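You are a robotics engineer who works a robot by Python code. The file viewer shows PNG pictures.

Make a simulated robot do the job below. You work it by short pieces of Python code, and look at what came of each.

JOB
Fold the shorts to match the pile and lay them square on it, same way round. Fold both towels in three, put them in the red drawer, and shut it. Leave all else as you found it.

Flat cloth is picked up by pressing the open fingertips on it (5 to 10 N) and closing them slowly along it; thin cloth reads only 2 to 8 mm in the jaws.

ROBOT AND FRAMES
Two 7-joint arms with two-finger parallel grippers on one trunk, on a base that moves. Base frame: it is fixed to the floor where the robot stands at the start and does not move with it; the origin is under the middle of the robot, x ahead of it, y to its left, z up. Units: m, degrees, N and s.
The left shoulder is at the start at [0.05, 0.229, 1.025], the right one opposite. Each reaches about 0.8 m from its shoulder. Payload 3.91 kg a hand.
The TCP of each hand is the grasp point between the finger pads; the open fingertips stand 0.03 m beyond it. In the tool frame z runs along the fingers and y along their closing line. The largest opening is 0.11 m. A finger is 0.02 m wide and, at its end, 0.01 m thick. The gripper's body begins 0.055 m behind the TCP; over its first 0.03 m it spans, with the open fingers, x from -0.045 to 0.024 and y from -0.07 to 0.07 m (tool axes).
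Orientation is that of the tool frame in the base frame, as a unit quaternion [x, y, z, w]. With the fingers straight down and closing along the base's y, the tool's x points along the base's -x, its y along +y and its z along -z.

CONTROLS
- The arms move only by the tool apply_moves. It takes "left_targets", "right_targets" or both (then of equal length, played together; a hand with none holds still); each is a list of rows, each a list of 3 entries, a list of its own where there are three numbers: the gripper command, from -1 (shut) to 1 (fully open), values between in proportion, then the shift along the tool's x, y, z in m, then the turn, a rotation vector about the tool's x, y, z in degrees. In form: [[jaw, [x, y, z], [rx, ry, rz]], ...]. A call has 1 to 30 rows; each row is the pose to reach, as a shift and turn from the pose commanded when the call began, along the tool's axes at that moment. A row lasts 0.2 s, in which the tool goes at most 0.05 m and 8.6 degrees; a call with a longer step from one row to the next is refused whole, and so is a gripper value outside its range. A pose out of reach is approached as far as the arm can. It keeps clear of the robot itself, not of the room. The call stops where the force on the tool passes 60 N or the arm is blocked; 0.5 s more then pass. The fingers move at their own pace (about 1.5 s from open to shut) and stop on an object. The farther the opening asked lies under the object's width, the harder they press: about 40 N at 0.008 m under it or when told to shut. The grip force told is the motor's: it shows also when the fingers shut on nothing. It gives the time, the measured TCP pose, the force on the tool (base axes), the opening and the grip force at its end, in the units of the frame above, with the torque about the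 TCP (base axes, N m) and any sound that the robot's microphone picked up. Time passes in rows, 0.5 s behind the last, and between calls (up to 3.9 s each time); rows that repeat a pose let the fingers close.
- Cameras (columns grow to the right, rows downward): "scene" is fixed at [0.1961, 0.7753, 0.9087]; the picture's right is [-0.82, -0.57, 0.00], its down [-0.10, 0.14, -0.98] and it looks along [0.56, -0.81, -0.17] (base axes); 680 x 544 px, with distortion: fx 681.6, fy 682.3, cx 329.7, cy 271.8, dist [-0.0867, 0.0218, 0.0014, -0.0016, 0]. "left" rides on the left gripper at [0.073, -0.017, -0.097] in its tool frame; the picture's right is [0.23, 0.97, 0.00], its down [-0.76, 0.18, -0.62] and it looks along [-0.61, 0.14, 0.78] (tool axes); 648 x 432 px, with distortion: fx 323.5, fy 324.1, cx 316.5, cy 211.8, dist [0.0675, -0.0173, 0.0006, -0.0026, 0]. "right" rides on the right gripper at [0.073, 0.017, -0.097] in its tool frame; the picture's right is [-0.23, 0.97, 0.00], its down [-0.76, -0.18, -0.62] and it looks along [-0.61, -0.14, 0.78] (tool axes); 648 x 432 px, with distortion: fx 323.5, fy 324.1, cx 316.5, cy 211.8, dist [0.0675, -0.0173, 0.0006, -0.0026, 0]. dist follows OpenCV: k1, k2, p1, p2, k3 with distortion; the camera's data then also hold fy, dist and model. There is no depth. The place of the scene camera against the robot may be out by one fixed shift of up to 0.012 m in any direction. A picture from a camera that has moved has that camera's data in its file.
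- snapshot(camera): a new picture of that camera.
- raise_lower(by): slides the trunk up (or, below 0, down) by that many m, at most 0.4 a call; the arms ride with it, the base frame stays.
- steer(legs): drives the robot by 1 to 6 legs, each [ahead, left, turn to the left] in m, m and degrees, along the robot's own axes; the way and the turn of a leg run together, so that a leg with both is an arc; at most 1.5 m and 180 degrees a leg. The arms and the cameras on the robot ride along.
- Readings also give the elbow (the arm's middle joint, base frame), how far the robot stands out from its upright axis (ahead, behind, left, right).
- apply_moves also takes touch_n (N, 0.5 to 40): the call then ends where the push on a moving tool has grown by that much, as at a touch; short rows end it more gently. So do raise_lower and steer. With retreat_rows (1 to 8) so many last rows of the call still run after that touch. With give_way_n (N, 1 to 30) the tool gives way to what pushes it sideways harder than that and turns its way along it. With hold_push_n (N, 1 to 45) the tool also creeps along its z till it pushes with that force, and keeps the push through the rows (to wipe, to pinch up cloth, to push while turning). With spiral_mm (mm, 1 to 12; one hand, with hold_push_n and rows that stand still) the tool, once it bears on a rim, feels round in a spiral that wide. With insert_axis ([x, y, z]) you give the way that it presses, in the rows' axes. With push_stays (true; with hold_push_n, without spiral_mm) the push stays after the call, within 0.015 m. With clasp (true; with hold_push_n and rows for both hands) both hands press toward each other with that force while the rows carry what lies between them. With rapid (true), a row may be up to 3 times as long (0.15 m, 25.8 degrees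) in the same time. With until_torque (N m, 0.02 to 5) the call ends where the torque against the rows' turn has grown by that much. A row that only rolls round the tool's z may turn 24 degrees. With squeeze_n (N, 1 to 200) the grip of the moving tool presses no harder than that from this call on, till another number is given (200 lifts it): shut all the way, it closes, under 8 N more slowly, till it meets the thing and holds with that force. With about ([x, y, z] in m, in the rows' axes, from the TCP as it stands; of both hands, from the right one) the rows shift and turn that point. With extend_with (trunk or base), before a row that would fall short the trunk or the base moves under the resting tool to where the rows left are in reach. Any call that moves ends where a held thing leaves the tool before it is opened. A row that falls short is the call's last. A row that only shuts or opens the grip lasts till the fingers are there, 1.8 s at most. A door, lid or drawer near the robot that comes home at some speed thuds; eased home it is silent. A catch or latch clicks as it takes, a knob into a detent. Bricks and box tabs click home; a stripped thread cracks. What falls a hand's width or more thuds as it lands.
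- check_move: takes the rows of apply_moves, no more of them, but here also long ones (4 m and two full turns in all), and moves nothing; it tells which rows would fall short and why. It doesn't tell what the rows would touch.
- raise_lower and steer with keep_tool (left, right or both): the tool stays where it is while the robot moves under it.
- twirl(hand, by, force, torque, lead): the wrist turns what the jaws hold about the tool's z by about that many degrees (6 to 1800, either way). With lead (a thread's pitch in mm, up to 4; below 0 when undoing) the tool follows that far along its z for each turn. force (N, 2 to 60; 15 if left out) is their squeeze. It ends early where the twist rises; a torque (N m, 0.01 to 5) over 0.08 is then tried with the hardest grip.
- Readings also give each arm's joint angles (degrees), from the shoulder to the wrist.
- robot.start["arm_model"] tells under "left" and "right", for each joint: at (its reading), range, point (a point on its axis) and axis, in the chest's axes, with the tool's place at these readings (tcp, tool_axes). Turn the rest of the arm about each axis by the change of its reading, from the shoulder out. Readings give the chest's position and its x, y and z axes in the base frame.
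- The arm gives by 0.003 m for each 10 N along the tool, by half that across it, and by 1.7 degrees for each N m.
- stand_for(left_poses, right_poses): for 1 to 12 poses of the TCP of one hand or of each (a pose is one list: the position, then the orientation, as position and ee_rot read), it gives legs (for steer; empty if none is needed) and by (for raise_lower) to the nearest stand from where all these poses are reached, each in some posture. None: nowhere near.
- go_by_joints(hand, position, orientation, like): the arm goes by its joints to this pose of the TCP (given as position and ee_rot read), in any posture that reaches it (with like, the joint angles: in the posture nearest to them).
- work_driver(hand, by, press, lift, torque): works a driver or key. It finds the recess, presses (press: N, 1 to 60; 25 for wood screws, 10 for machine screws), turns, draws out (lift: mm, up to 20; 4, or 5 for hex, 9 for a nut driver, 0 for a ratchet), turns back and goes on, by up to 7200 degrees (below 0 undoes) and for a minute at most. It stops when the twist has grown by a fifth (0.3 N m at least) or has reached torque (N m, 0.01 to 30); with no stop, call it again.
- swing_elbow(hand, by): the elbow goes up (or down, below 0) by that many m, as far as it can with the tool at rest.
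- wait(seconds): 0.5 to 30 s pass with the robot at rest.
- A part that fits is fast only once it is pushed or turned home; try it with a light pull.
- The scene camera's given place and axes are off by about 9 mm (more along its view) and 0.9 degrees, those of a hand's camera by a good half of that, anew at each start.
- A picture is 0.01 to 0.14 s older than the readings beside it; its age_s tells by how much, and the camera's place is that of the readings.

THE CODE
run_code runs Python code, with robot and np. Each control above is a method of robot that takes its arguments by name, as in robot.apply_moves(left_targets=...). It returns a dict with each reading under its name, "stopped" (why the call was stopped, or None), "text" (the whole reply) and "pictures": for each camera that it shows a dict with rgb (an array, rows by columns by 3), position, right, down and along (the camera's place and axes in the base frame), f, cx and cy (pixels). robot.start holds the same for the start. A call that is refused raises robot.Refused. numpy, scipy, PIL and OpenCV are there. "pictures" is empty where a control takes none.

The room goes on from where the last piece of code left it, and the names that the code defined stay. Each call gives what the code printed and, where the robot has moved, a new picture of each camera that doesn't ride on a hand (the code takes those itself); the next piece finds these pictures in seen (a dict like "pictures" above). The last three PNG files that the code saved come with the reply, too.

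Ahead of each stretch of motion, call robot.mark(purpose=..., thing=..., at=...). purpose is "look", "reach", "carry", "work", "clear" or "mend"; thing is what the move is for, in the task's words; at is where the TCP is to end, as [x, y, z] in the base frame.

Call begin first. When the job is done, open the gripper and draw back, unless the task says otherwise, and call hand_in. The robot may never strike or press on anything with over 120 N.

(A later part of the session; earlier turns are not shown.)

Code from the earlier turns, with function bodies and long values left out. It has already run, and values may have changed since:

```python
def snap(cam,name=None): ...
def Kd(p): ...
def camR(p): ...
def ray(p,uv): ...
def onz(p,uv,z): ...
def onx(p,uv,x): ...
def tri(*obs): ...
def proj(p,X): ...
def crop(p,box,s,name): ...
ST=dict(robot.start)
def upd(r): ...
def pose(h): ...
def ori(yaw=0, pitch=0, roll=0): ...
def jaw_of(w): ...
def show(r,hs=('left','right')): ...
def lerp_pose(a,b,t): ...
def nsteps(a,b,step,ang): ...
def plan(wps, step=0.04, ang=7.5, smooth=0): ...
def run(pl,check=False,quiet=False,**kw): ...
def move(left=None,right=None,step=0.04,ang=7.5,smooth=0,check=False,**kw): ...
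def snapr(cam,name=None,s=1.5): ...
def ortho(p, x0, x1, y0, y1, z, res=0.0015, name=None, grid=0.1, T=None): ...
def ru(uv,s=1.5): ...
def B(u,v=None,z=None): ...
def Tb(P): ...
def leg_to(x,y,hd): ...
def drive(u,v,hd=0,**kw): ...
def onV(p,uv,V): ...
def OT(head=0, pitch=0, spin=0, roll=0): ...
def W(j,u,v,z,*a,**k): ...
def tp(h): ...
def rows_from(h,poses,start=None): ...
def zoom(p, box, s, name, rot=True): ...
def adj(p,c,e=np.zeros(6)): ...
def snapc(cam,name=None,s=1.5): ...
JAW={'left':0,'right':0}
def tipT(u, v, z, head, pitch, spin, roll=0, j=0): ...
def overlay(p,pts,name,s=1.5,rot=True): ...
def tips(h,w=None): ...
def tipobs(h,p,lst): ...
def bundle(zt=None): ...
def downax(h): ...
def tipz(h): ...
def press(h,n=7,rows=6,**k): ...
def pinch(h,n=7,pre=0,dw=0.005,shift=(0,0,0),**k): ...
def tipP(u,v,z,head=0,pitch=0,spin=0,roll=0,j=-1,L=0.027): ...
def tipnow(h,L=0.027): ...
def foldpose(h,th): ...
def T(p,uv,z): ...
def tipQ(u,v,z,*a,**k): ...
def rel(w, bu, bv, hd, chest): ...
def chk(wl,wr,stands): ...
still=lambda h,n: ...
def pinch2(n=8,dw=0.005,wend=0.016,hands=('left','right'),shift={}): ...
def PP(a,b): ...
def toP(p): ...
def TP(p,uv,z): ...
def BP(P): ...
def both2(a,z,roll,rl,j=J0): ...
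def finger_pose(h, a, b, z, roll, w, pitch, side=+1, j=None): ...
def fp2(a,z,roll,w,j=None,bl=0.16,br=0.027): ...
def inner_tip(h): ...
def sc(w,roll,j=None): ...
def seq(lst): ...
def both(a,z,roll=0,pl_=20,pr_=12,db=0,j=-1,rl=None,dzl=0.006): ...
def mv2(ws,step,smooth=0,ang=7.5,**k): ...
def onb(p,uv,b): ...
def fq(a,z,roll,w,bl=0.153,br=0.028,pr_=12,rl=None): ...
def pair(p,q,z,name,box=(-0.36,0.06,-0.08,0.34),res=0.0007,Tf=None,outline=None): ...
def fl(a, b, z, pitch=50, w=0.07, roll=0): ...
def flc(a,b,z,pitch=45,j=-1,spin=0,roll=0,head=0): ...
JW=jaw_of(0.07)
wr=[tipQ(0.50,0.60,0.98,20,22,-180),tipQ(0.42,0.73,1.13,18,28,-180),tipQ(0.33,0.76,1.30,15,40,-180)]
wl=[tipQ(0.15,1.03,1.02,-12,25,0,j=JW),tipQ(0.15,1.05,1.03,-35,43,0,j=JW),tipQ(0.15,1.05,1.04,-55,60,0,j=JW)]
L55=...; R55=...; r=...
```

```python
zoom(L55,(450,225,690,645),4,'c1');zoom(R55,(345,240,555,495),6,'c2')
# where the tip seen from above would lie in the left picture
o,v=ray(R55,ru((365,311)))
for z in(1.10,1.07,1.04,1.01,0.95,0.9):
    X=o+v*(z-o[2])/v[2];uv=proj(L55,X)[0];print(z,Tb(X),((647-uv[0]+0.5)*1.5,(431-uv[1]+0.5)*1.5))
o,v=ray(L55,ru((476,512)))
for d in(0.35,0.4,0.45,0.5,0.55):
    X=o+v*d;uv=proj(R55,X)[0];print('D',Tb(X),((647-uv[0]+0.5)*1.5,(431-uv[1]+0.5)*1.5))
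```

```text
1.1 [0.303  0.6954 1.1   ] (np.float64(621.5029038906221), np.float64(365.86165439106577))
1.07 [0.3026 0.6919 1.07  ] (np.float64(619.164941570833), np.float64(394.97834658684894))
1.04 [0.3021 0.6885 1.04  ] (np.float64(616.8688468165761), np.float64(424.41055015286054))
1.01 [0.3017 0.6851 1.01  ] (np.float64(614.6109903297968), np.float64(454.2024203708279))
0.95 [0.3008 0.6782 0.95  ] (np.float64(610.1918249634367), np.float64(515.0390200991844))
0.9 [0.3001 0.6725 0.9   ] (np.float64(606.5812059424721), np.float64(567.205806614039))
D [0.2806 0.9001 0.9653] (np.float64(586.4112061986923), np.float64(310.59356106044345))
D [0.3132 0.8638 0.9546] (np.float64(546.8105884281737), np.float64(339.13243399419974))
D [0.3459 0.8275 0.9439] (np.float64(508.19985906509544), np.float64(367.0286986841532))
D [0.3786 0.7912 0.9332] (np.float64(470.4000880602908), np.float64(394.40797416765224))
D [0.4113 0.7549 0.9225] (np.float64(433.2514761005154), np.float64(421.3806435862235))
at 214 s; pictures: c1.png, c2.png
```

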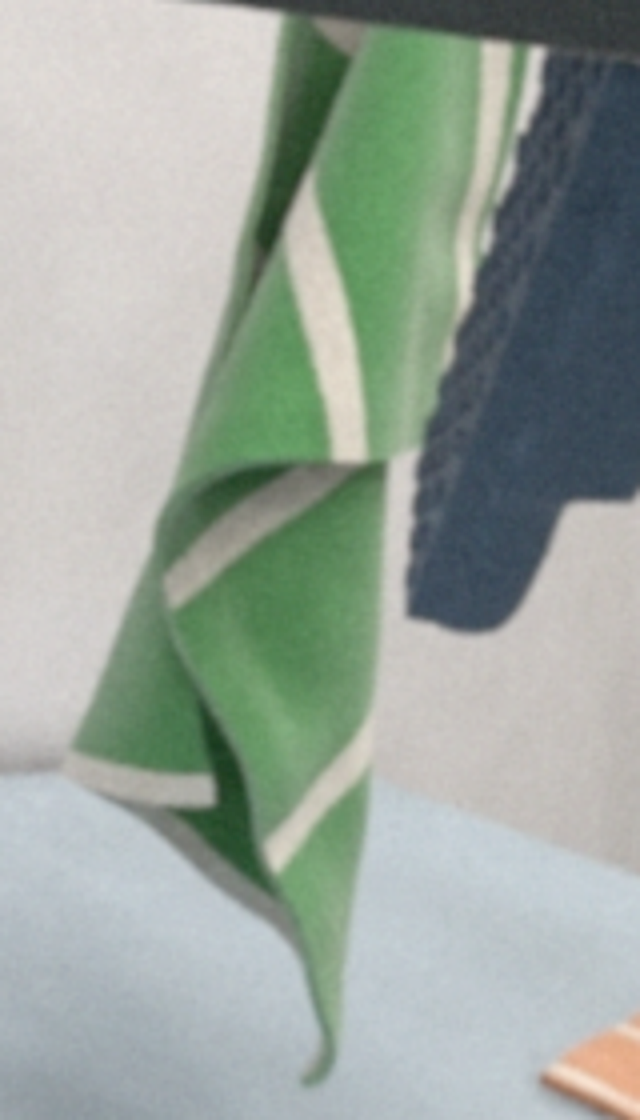

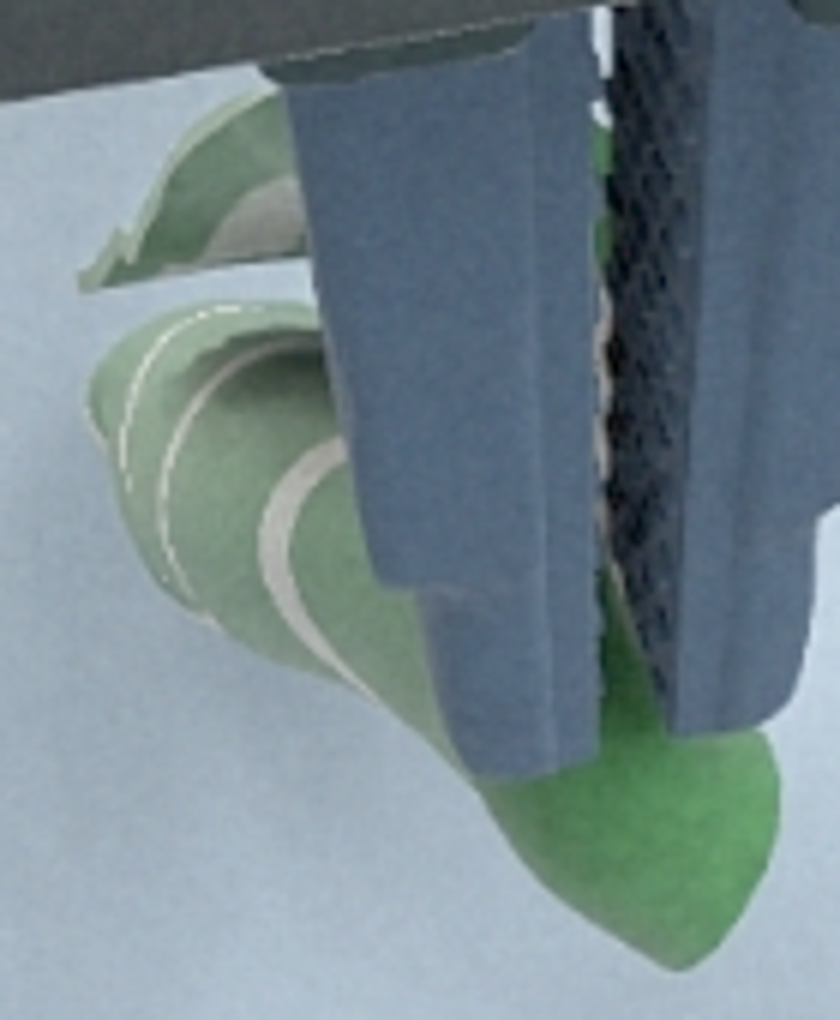

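```python
robot.mark(purpose='reach',thing='green towel, second corner',at=list(B(0.26,0.82,1.07)))
JW=jaw_of(0.06)
wr=[tipQ(0.34,0.78,1.30,8,35,-225),tipQ(0.35,0.80,1.29,0,30,-275)]
wl=[tipQ(0.16,0.98,1.045,-40,66,0,j=JW),tipQ(0.17,0.87,1.05,-20,72,0,j=JW)]
r=move(left=wl,right=wr,step=0.02,ang=6,check=True)
if 'every row' in r['text']:
    r=move(left=wl,right=wr,step=0.02,ang=6)
    L56=snapc('left','L56');R56=snapc('right','R56')
```

```text
19 rows: left hand would fall short: row 11, 12, 13, 14, 15, 16, 17, 18, 19 (row 11: joint 4 at its end (1 is at the shoulder); short by 0.009 m and 2.0 degrees; the last pose is in reach with the trunk moved by -0.15 m; with extend_with the robot looks for a place from which the rows are in reach)
at 214 s; pictures: scene
```

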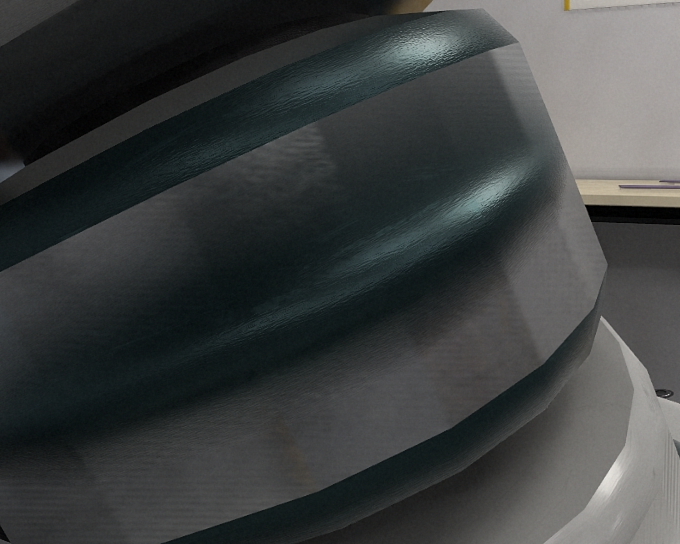

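```python
r=drive(-0.29,0.88,8,keep_tool='left')
r=upd(robot.raise_lower(by=0.08,keep_tool='both'));show(r)
print(tipnow('left'),tipnow('right'))
wr=[tipQ(0.32,0.81,1.30,5,35,-225),tipQ(0.35,0.80,1.29,0,30,-275)]
wl=[tipQ(0.16,0.98,1.045,-40,66,0,j=JW),tipQ(0.17,0.87,1.05,-20,72,0,j=JW)]
r=move(left=wl,right=wr,step=0.02,ang=6,check=True)
if 'every row' in r['text']:
    r=move(left=wl,right=wr,step=0.02,ang=6)
    L56=snapc('left','L56');R56=snapc('right','R56')
```

```text
t 222.6 stopped: None
left [0.6028 1.0433 1.0551] ypr [-45.3  59.9  -0.5] F [-0.3, 0.3, -1.1] open 0.0686 grip 0.1 elb [0.249, 1.3288, 1.0789] q [84.4, 65.7, -70.5, 121.7, 104.3, -44.0, -9.4]
right [0.7127 0.7995 1.3227] ypr [-162.9  -40.1    0.2] F [0.0, -0.4, 0.0] open 0.0036 grip 40.1 elb [0.5541, 0.5251, 1.2908] q [135.5, 27.6, -81.0, 78.2, -87.8, 102.6, 51.4]
base [0.2132, 0.7911, 17.3] chest [0.2133, 0.7901, 1.086]
  > stops so far: 2
base in table frame [-0.2906  0.8847  0.    ]
t 224.6 stopped: None
left [0.6028 1.0435 1.0538] ypr [-45.3  59.9  -0.5] F [-0.3, 0.5, -1.2] open 0.0686 grip 0.0 elb [0.2389, 1.329, 1.1341] q [75.3, 67.0, -76.2, 123.0, 97.6, -34.3, -14.0]
right [0.7122 0.7993 1.322 ] ypr [-162.8  -40.1    0.2] F [0.0, -0.8, 0.2] open 0.0036 grip 40.0 elb [0.572, 0.495, 1.3349] q [129.2, 34.6, -82.7, 95.3, -90.2, 97.1, 60.7]
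base [0.2131, 0.7912, 17.3] chest [0.2134, 0.7901, 1.164]
  > stops so far: 2
[0.1479 1.0516 1.0402] [0.2203 0.8145 1.3013]
18 rows: every row is in reach
t 229.2 stopped: None
left [0.6425 0.8559 1.06  ] ypr [-10.7  71.9   0.1] F [-0.2, 0.2, -1.2] open 0.0595 grip 0.1 elb [0.426, 1.172, 1.0249] q [61.2, 17.0, -76.3, 127.2, 1.9, -83.0, 66.7]
right [0.8442 0.8083 1.3169] ypr [ 94.7   2.4 -29.8] F [-0.6, -0.2, 0.1] open 0.0034 grip 39.8 elb [0.5941, 0.5871, 1.329] q [122.6, 18.2, -86.2, 52.1, -94.1, 97.7, 135.7]
base [0.2131, 0.7911, 17.3] chest [0.2132, 0.79, 1.1661]
  > left joints allow a turn about the tool's z of: [250.0, -120.0]
  > right joints allow a turn about the tool's z of: [30.0, -300.0]
  > stops so far: 2
at 231 s; pictures: scene, L56.png, R56.png
```

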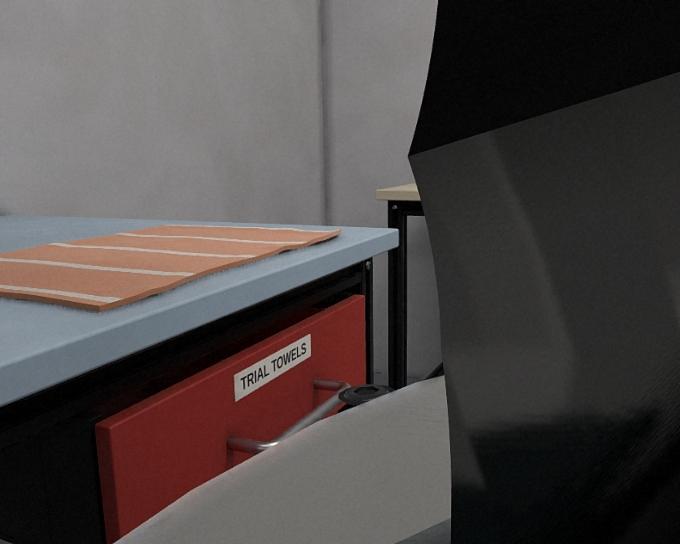

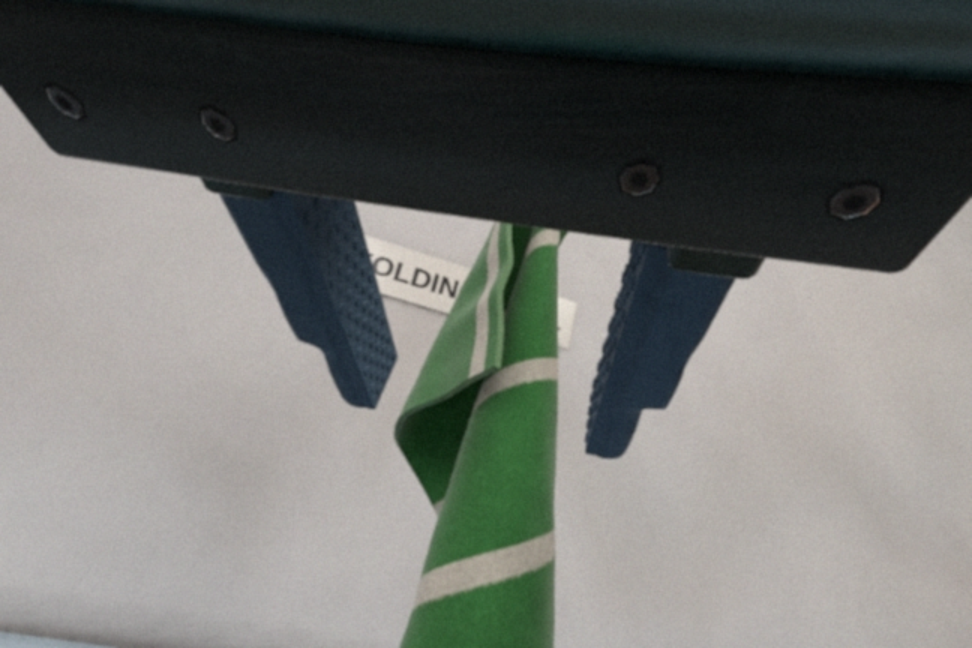

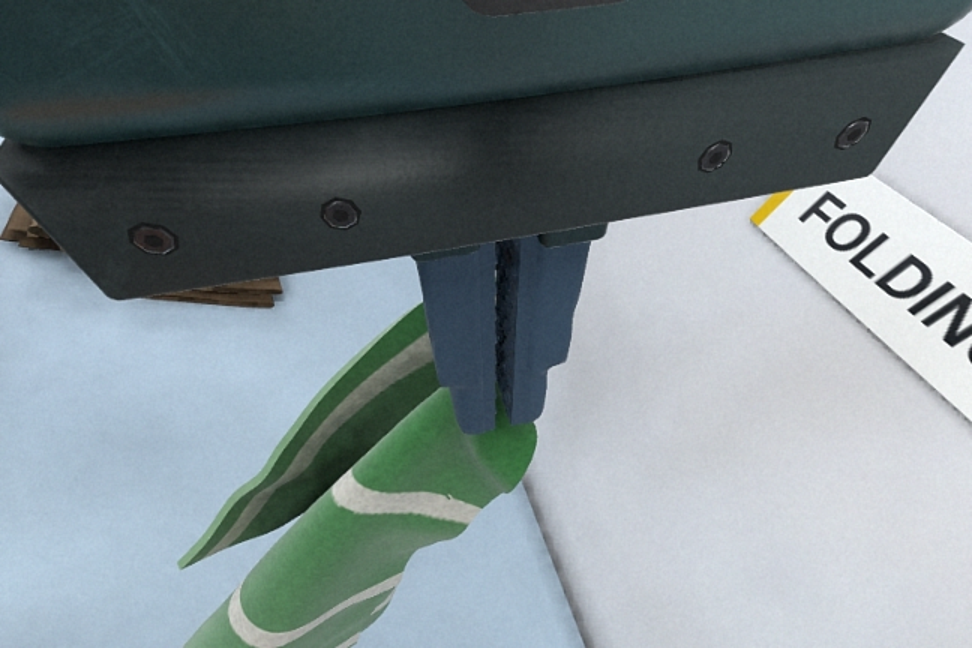

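```python
X,e=tri((L56,ru((499,368))),(R56,ru((181,567))));GB=Tb(X);print(GB,e)
# lower edge of the flap: rays from the left camera, matched against the edge in the right picture
for uv in[(478,378),(440,397),(405,415)]:
    o,v=ray(L56,ru(uv))
    for d in np.arange(0.25,0.36,0.015):
        X=o+v*d;q=proj(R56,X)[0];print(uv,Tb(X),np.round([(647.5-q[0])*1.5,(431.5-q[1])*1.5]))
```

```text
[0.2876 0.8397 1.0948] [0.0015, 0.0015]
(478, 378) [0.2713 0.8544 1.0825] [143. 551.]
(478, 378) [0.2856 0.8518 1.0861] [177. 548.]
(478, 378) [0.3    0.8492 1.0897] [210. 545.]
(478, 378) [0.3143 0.8467 1.0933] [242. 542.]
(478, 378) [0.3286 0.8441 1.0969] [273. 539.]
(478, 378) [0.343  0.8415 1.1005] [302. 537.]
(478, 378) [0.3573 0.8389 1.1041] [330. 535.]
(478, 378) [0.3716 0.8364 1.1077] [357. 533.]
(440, 397) [0.2765 0.8703 1.0692] [156. 530.]
(440, 397) [0.2912 0.8687 1.0719] [189. 526.]
(440, 397) [0.3058 0.867  1.0747] [219. 523.]
(440, 397) [0.3205 0.8654 1.0775] [249. 520.]
(440, 397) [0.3351 0.8638 1.0803] [277. 517.]
(440, 397) [0.3498 0.8622 1.0831] [304. 514.]
(440, 397) [0.3644 0.8606 1.0859] [330. 511.]
(440, 397) [0.3791 0.859  1.0887] [354. 509.]
(405, 415) [0.2797 0.8846 1.0567] [163. 514.]
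(405, 415) [0.2946 0.8838 1.0587] [194. 510.]
(405, 415) [0.3094 0.8831 1.0608] [223. 507.]
(405, 415) [0.3242 0.8823 1.0628] [251. 503.]
(405, 415) [0.3391 0.8816 1.0648] [277. 500.]
(405, 415) [0.3539 0.8808 1.0669] [302. 497.]
(405, 415) [0.3688 0.8801 1.0689] [326. 494.]
(405, 415) [0.3836 0.8793 1.0709] [349. 491.]
at 231 s; pictures: none, as the robot has not moved
```

```python
J=jaw_of(0.036)
wl=[tipQ(0.25,0.843,1.112,5,76,0,j=J),tipQ(0.316,0.850,1.106,8,76,0,j=J)]
r=move(left=wl,step=[0.025,0.012],check=True)
if 'every row' in r['text']:
    r=move(left=wl,step=[0.025,0.012])
    L57=snapc('left','L57');R57=snapc('right','R57')
```

```text
11 rows: every row is in reach
t 236.1 stopped: None
left [0.7889 0.8468 1.1144] ypr [17.1 76.2  0.2] F [0.0, -0.3, -0.7] open 0.0356 grip 0.1 elb [0.4881, 1.0531, 1.0759] q [71.5, -7.7, -71.9, 84.2, -6.9, -89.9, 71.9]
base [0.2131, 0.7912, 17.3] chest [0.2132, 0.7901, 1.1668]
  > left joints allow a turn about the tool's z of: [270.0, -100.0]
  > stops so far: 2
at 238 s; pictures: scene, L57.png, R57.png
```

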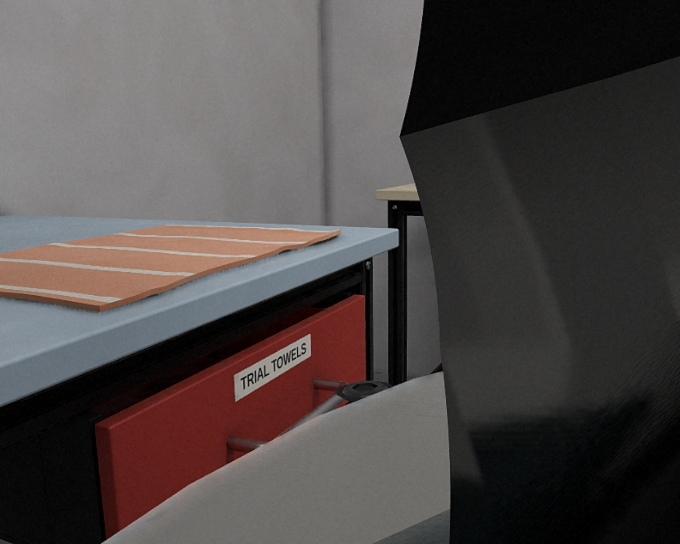

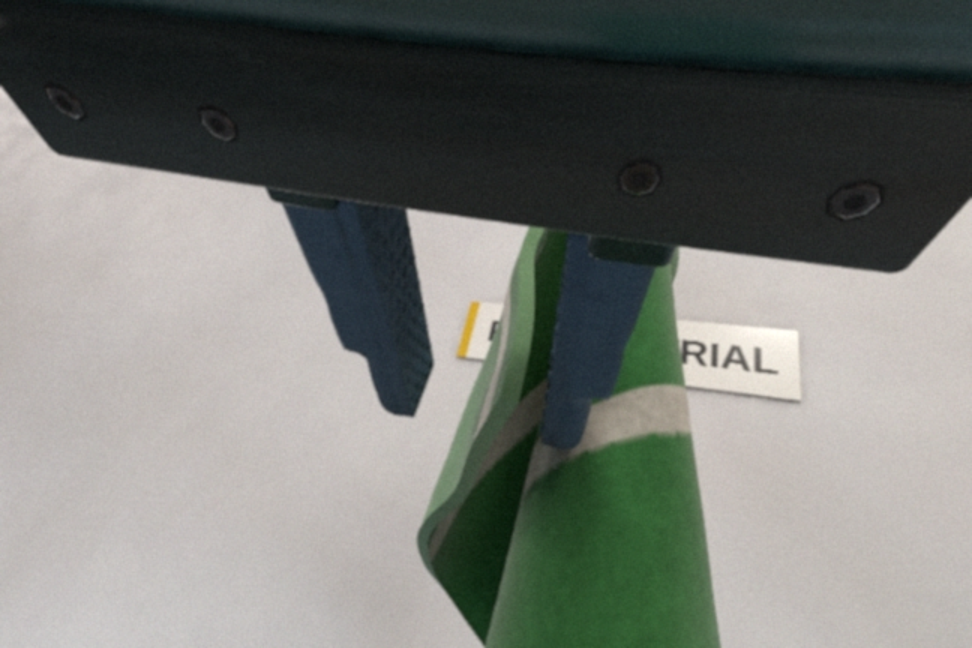

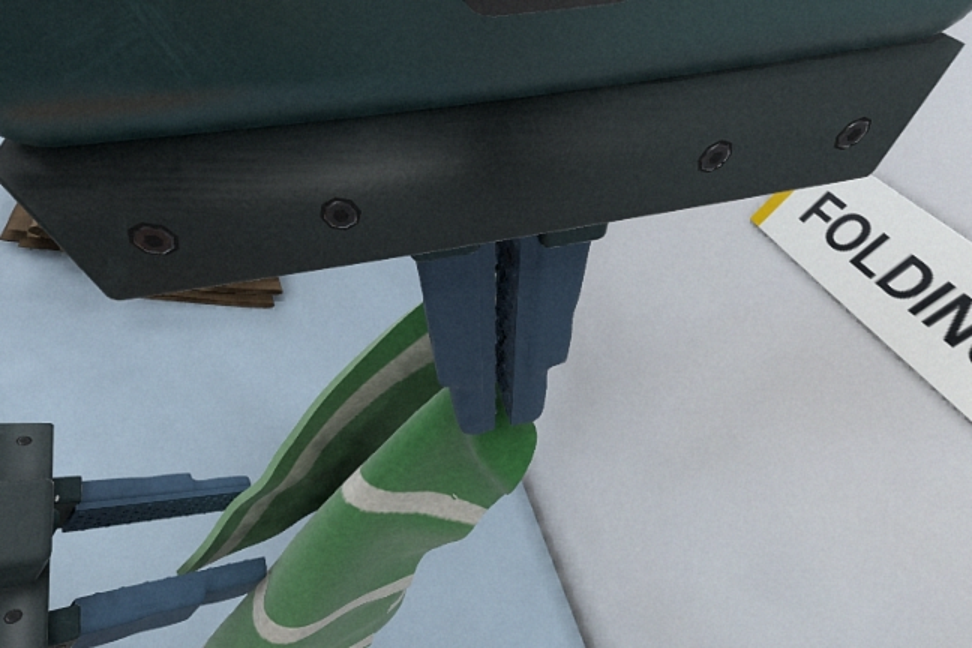

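```python
p,Rr=pose('left')
r=run({'left':[(jaw_of(w),p,Rr) for w in(0.028,0.02,0.013)]+[(-1,p,Rr)]*2})
L58=snapc('left','L58');R58=snapc('right','R58')
```

```text
t 240.9 stopped: None
left [0.7891 0.8467 1.1142] ypr [17.4 76.2 -0.2] F [0.1, -0.2, -0.7] open 0.0031 grip 39.8 elb [0.4881, 1.0531, 1.0759] q [71.5, -7.7, -71.9, 84.2, -6.8, -89.8, 71.9]
base [0.2131, 0.7912, 17.3] chest [0.2132, 0.7901, 1.1668]
  > left joints allow a turn about the tool's z of: [270.0, -100.0]
  > stops so far: 2
at 242 s; pictures: scene, L58.png, R58.png
```

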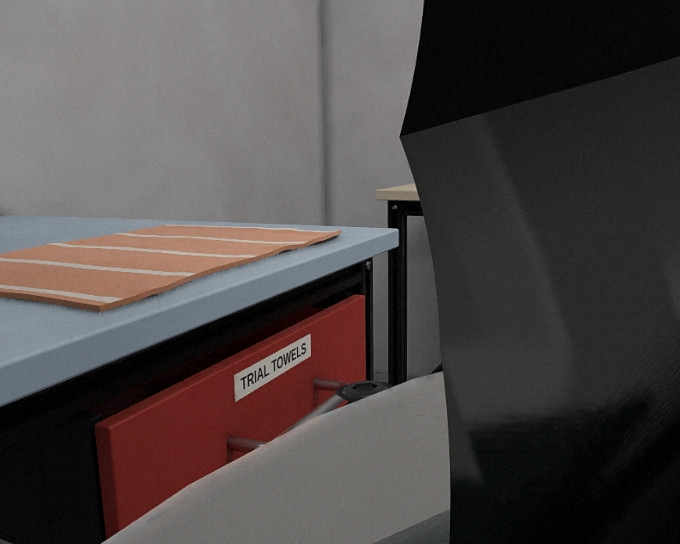

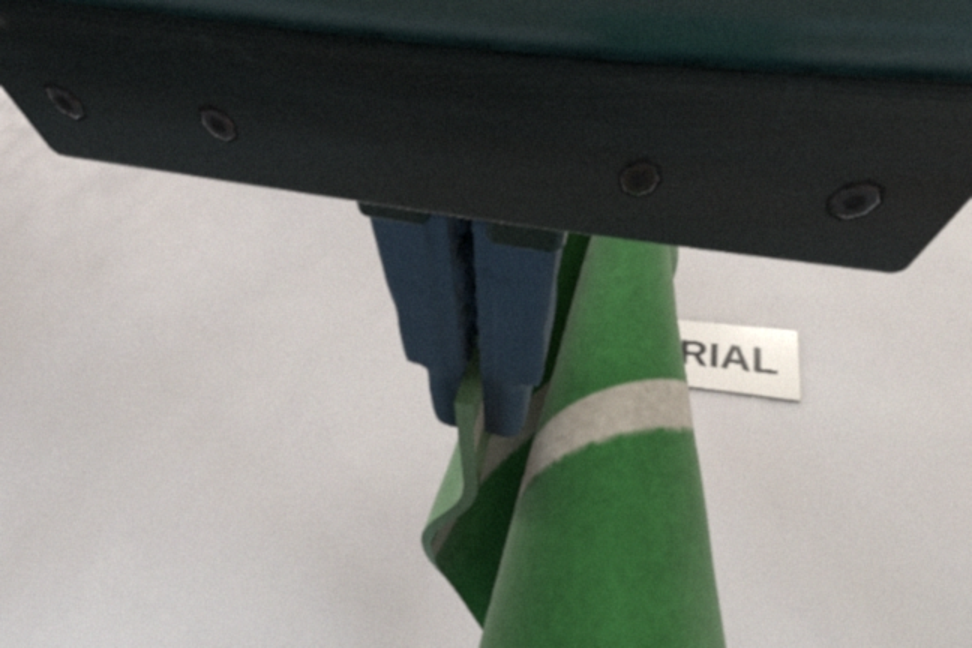

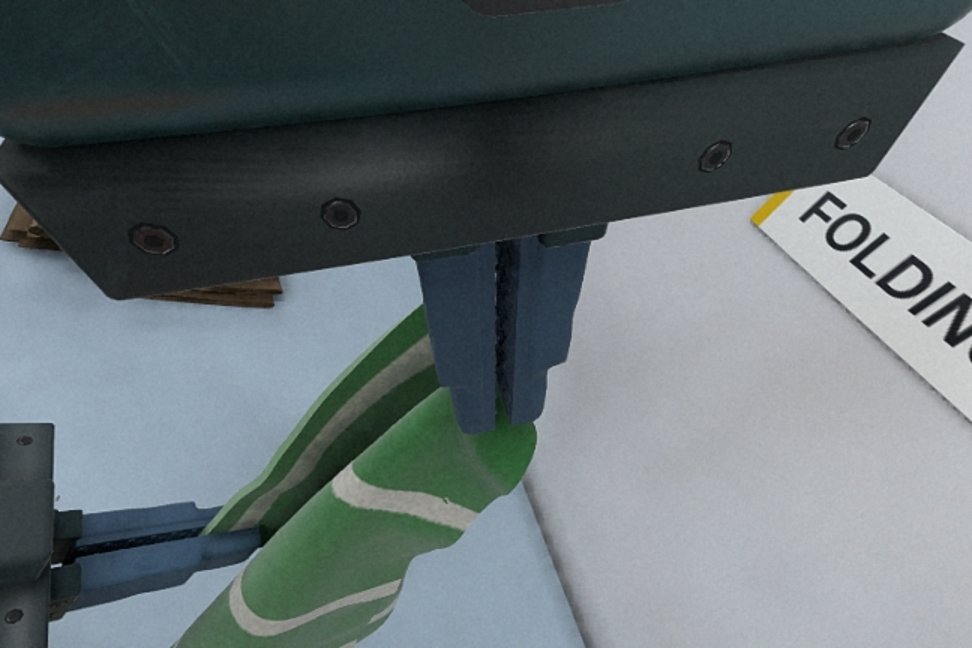

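```python
robot.mark(purpose='work',thing='green towel: spread it',at=list(B(0.35,1.0,1.29)))
a0=(JAW['left'],)+pose('left');a1=tipQ(0.35,1.0,1.26,0,30,-90,-10)
def at_tip(u,v,z,Rr,j=-1): return (j,B(u,v,z)-Rr.apply([0,0,0.03]),Rr)
wl=[at_tip(0.315,0.92,1.13,lerp_pose(a0,a1,0.33)[2]),at_tip(0.335,0.98,1.19,lerp_pose(a0,a1,0.7)[2]),a1]
wr=[tipQ(0.35,0.80,1.28,0,30,-275),tipQ(0.35,0.80,1.27,0,30,-272),tipQ(0.35,0.80,1.26,0,30,-270)]
r=move(left=wl,right=wr,step=0.02,smooth=2,check=True)
if 'every row' in r['text']:
    r=move(left=wl,right=wr,step=0.02,smooth=2)
    L59=snapc('left','L59');R59=snapc('right','R59')
```

```text
15 rows: every row is in reach
t 246.9 stopped: None
left [0.8112 1.0111 1.2854] ypr [-85.8   8.9  30.3] F [-0.2, 0.1, -0.9] open 0.0029 grip 39.7 elb [0.4698, 1.097, 1.2849] q [110.9, 0.9, -61.9, 36.1, 74.7, -92.3, -65.0]
right [0.8442 0.8073 1.286 ] ypr [ 99.4   0.3 -30. ] F [-0.1, -0.4, 0.2] open 0.0034 grip 40.1 elb [0.602, 0.569, 1.313] q [119.9, 22.1, -86.6, 60.0, -94.7, 95.4, 134.7]
base [0.2131, 0.7912, 17.3] chest [0.2129, 0.7901, 1.1654]
  > left joints allow a turn about the tool's z of: [100.0, -240.0]
  > right joints allow a turn about the tool's z of: [40.0, -300.0]
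  > stops so far: 2
at 248 s; pictures: scene, L59.png, R59.png
```

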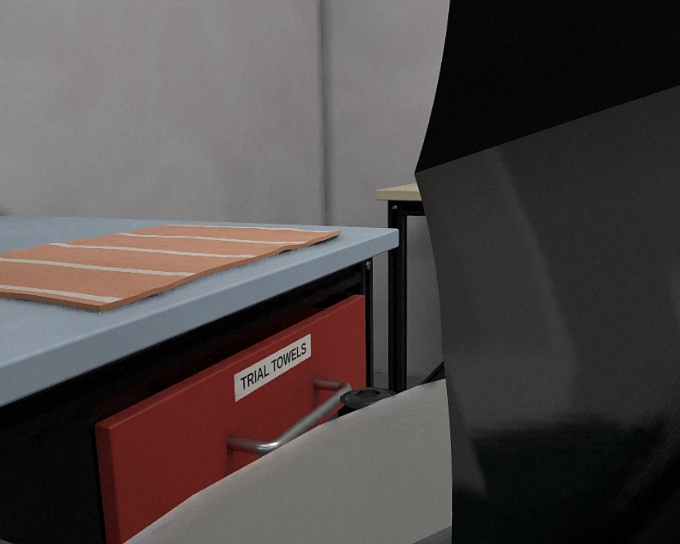

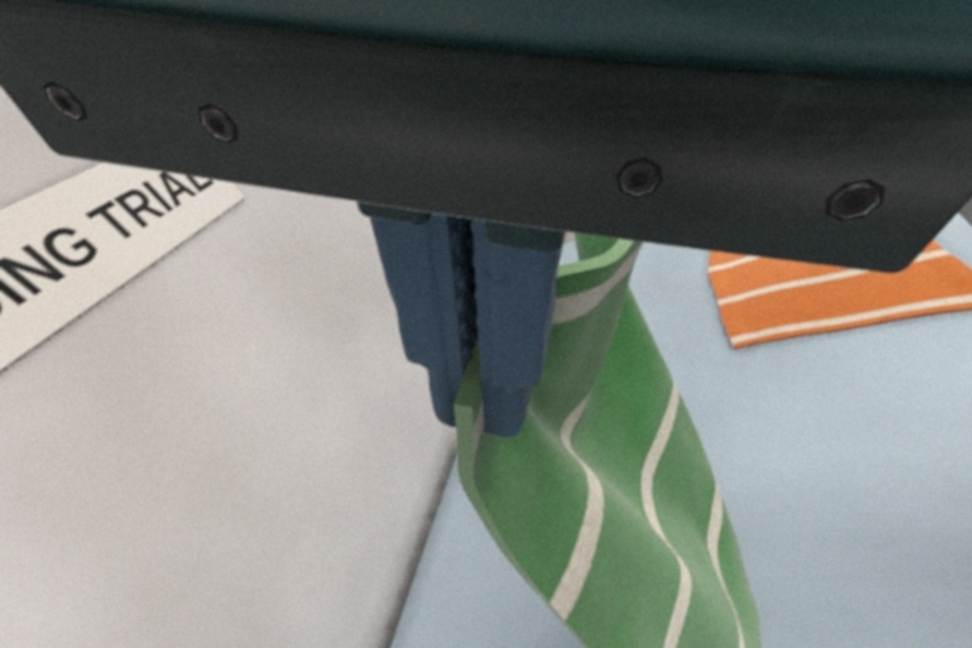

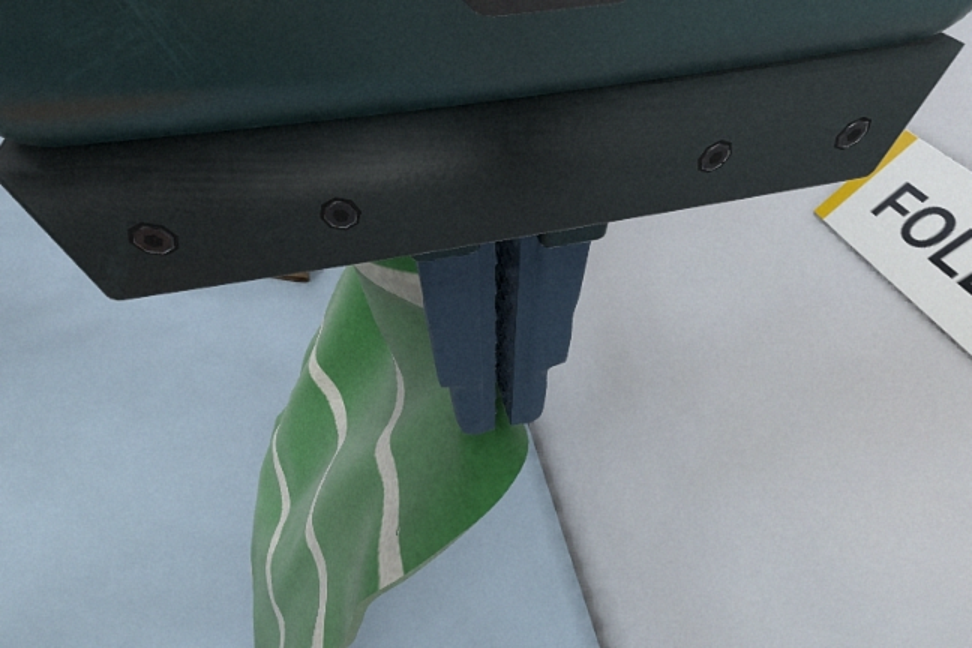

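```python
GV=0.88;GW=0.222
def g2(u,z,tilt,j=-1,gw=None,inw=8): 
    gw=gw or GW
    return tipQ(u,GV+gw/2,z,0,tilt,-90,-10-inw*0,j=j),tipQ(u,GV-gw/2,z,0,tilt,-270,inw*0,j=j)
ws=[g2(0.20,1.265,18),g2(0.02,1.265,2),g2(-0.035,1.22,0),g2(-0.035,1.135,0),g2(0.08,1.07,10),g2(0.22,1.0,20)]
wl=[w[0] for w in ws];wr=[w[1] for w in ws]
r=move(left=wl,right=wr,step=0.03,smooth=1,check=True)
```

```text
28 rows: every row is in reach
at 250 s; pictures: scene
```

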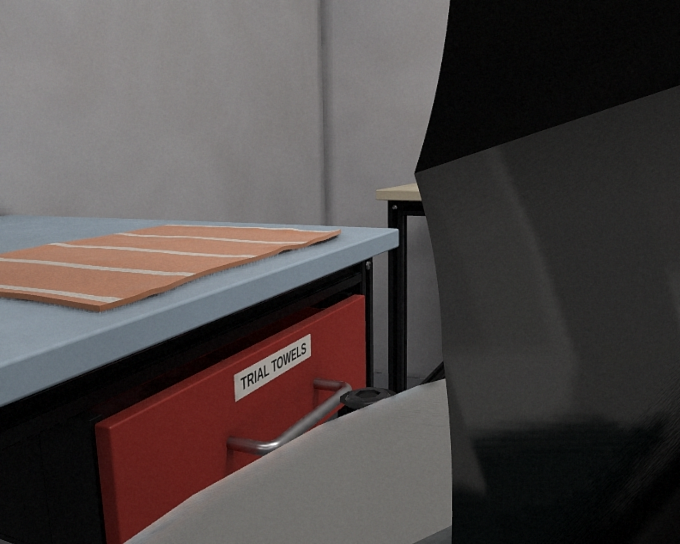

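```python
import inspect
print(ST.keys())
print(tipnow('left'),tipnow('right'))
p=snapc('scene','s0.png')
```

```text
dict_keys(['stopped', 'text', 'time_s', 'left_position', 'left_ee_rot', 'left_contact_force', 'left_wrist_torque', 'left_opening', 'left_gripper_force', 'left_joint angles', 'left_elbow', 'right_position', 'right_ee_rot', 'right_contact_force', 'right_wrist_torque', 'right_opening', 'right_gripper_force', 'right_joint angles', 'right_elbow', 'trunk travel left (down, up)', 'robot x, y, heading', 'stands out', 'chest position', 'chest axes', 'pictures', 'arm_model', "left joints allow a turn about the tool's z of", "right joints allow a turn about the tool's z of", 'stops so far', 'stopped in leg 1', 'left_mean force', 'right_mean force', 'stopped in row 5 (left hand)'])
[0.3483 1.0004 1.2624] [0.3482 0.7988 1.2626]
at 250 s; pictures: s0.png.png
```

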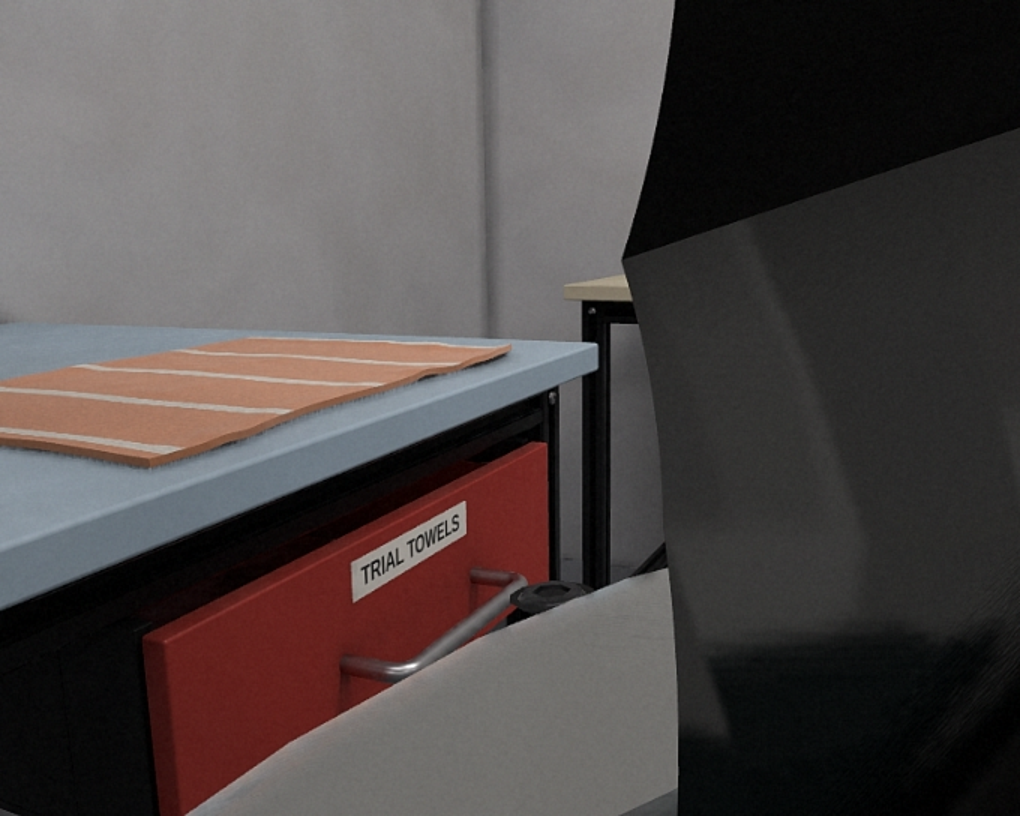

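```python
pl=snapc('left','l0');pr=snapc('right','r0')
print(ST['text'])
```

```text
time_s: 246.9
left_position: [0.8112, 1.0111, 1.2854]
left_ee_rot: [0.641, 0.719, 0.14, 0.232]
left_contact_force: [-0.2, 0.1, -0.9]
left_wrist_torque: [-0.06, -0.1, 0.07]
left_opening: 0.0029
left_gripper_force: 39.7
left_joint angles: [110.9, 0.9, -61.9, 36.1, 74.7, -92.3, -65.0]
left_elbow: [0.4698, 1.097, 1.2849]
right_position: [0.8442, 0.8073, 1.286]
right_ee_rot: [0.736, -0.625, 0.166, -0.199]
right_contact_force: [-0.1, -0.4, 0.2]
right_wrist_torque: [0.01, 0.03, 0.04]
right_opening: 0.0034
right_gripper_force: 40.1
right_joint angles: [119.9, 22.1, -86.6, 60.0, -94.7, 95.4, 134.7]
right_elbow: [0.602, 0.569, 1.313]
left joints allow a turn about the tool's z of: [100.0, -240.0]
right joints allow a turn about the tool's z of: [40.0, -300.0]
trunk travel left (down, up): [-0.386, 0.117]
robot x, y, heading: [0.2131, 0.7912, 17.3]
stands out: [0.67, 0.3, 0.3, 0.39]
chest position: [0.2129, 0.7901, 1.1654]
chest axes: [[0.9546, 0.2978, -0.0001], [-0.2978, 0.9546, 0.0], [0.0001, 0.0, 1.0]]
stops so far: 2
at 250 s; pictures: l0.png, r0.png
```

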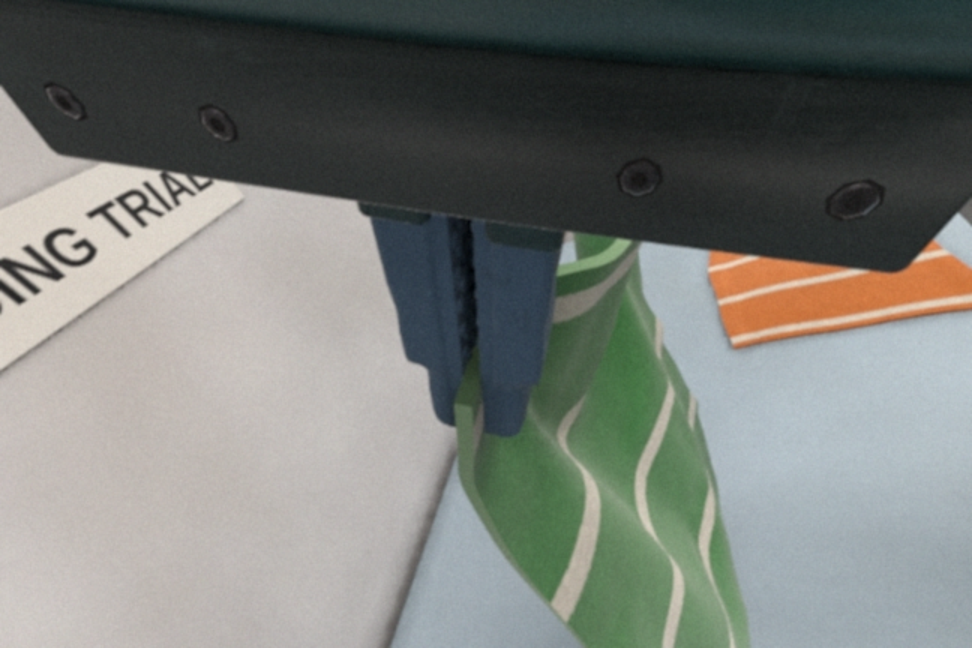

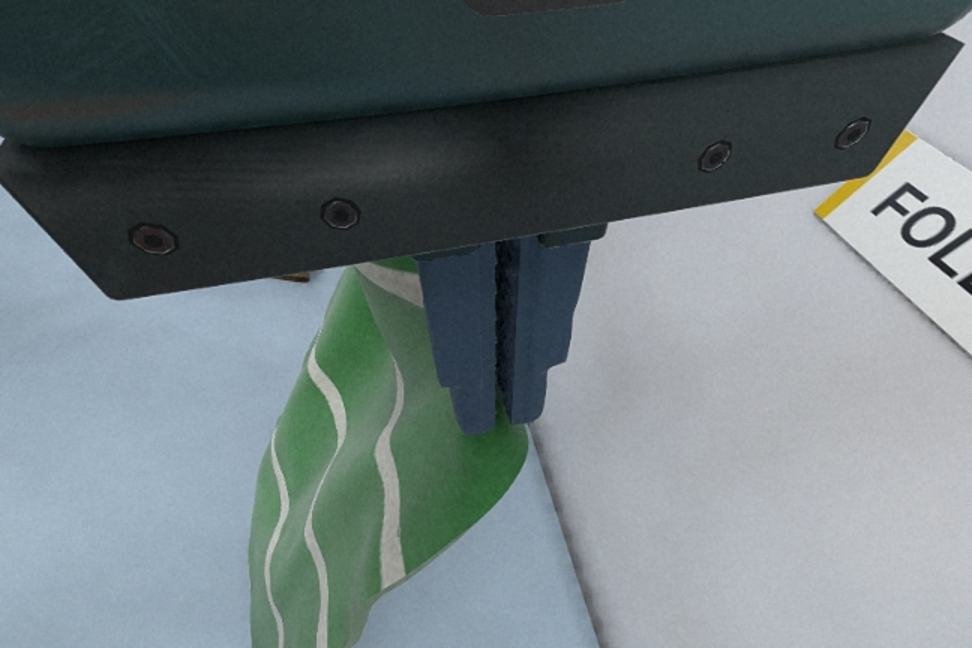

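```python
robot.mark(purpose='work',thing='green towel: lay it flat',at=[float(x) for x in B(0.22,GV,1.0)])
ws=[g2(0.20,1.265,18),g2(0.02,1.265,2),g2(-0.035,1.22,0),g2(-0.035,1.135,0),g2(0.08,1.07,10),g2(0.22,1.0,20)]
r=mv2(ws,0.03,1)
print(tipnow('left'),tipnow('right'))
pl=snapc('left','l0');pr=snapc('right','r0');ps=snapc('scene','s0')
```

```text
28 rows: every row is in reach
t 255.7 stopped: None
left [0.6899 0.9824 1.0273] ypr [-84.1   9.3  20.1] F [-0.2, 0.1, -0.7] open 0.0029 grip 39.8 elb [0.423, 1.2301, 1.202] q [97.4, 28.0, -92.8, 97.9, 83.5, -71.6, -28.1]
right [0.7253 0.7565 1.0283] ypr [ 99.3  -0.3 -19.8] F [-0.2, -0.4, 0.0] open 0.0034 grip 40.6 elb [0.585, 0.4709, 1.2999] q [125.1, 39.8, -125.6, 112.7, -89.4, 64.8, 166.6]
base [0.2132, 0.7912, 17.3] chest [0.2132, 0.7903, 1.1671]
  > left joints allow a turn about the tool's z of: [140.0, -200.0]
  > right joints allow a turn about the tool's z of: [0.0, -330.0]
  > stops so far: 2
[0.2197 0.9918 1.0023] [0.2183 0.7677 1.0029]
at 258 s; pictures: scene, l0.png, r0.png, s0.png
```

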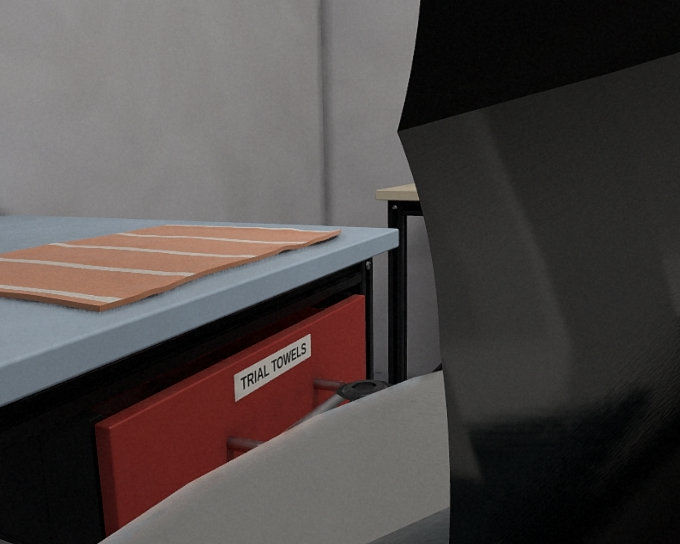

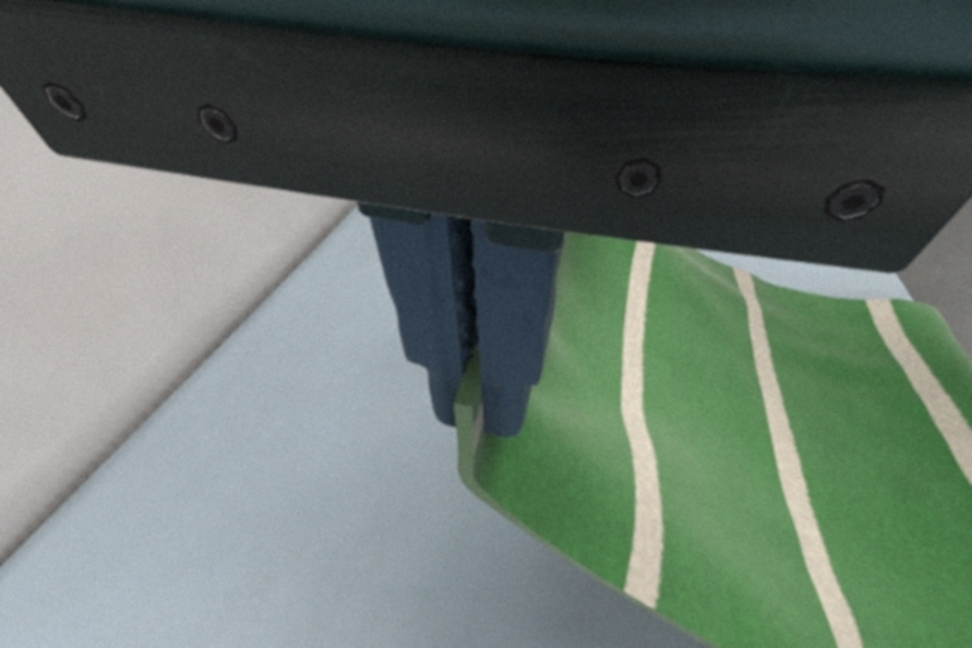

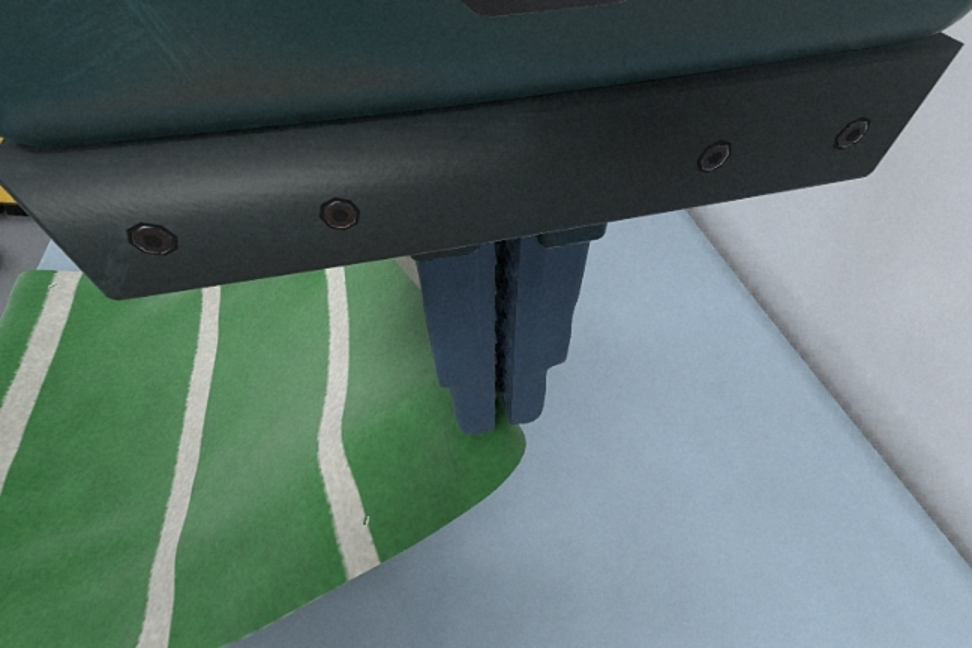

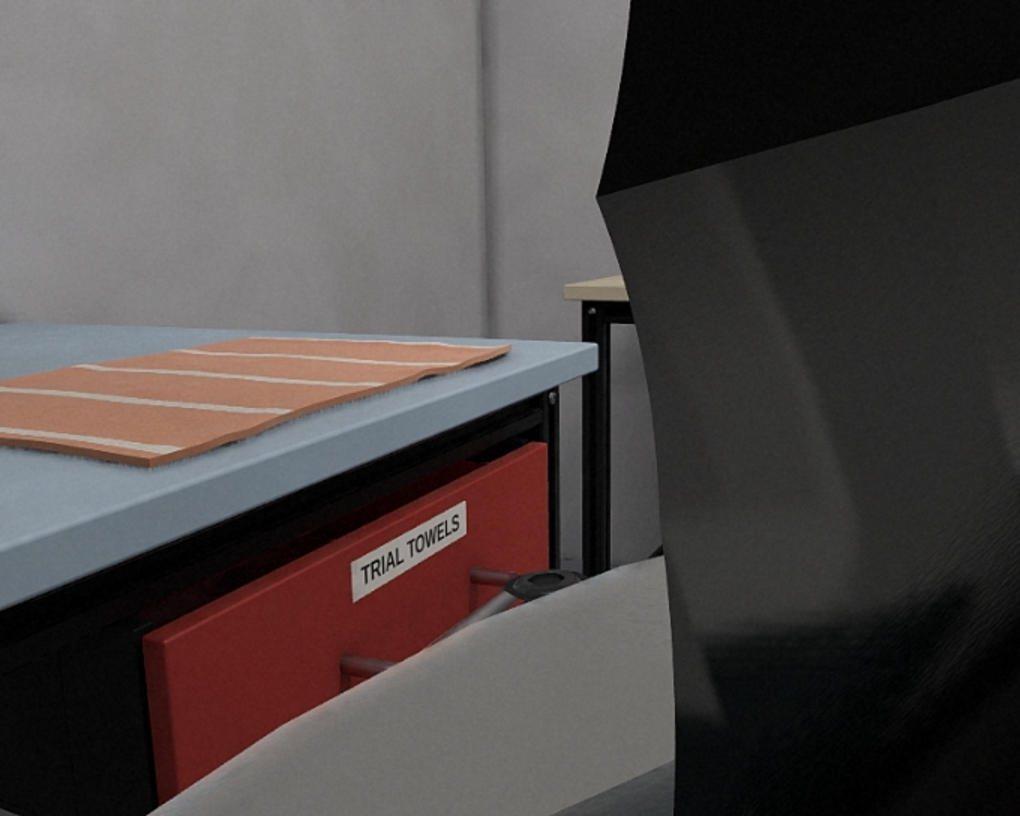

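```python
ws=[g2(0.30,0.975,23),g2(0.37,0.96,26)]
r=move(left=[w[0] for w in ws],right=[w[1] for w in ws],step=0.025,smooth=1,check=True)
print(r['text'])
ws2=[g2(0.37,0.90,30),g2(0.30,0.865,38),g2(0.24,0.825,45)]
r=move(left=[w[0] for w in ws+ws2],right=[w[1] for w in ws+ws2],step=0.025,smooth=0,check=True)
print(r['text'])
```

```text
7 rows: every row is in reach
every row is in reach
18 rows: right hand would fall short: row 18 (row 18: joint 5, 7 at its end (1 is at the shoulder); short by 0.011 m and 2.0 degrees; another posture of the arm reaches the last pose; with extend_with the robot looks for a place from which the rows are in reach)
right hand would fall short: row 18 (row 18: joint 5, 7 at its end (1 is at the shoulder); short by 0.011 m and 2.0 degrees; another posture of the arm reaches the last pose; with extend_with the robot looks for a place from which the rows are in reach)
at 258 s; pictures: scene
```

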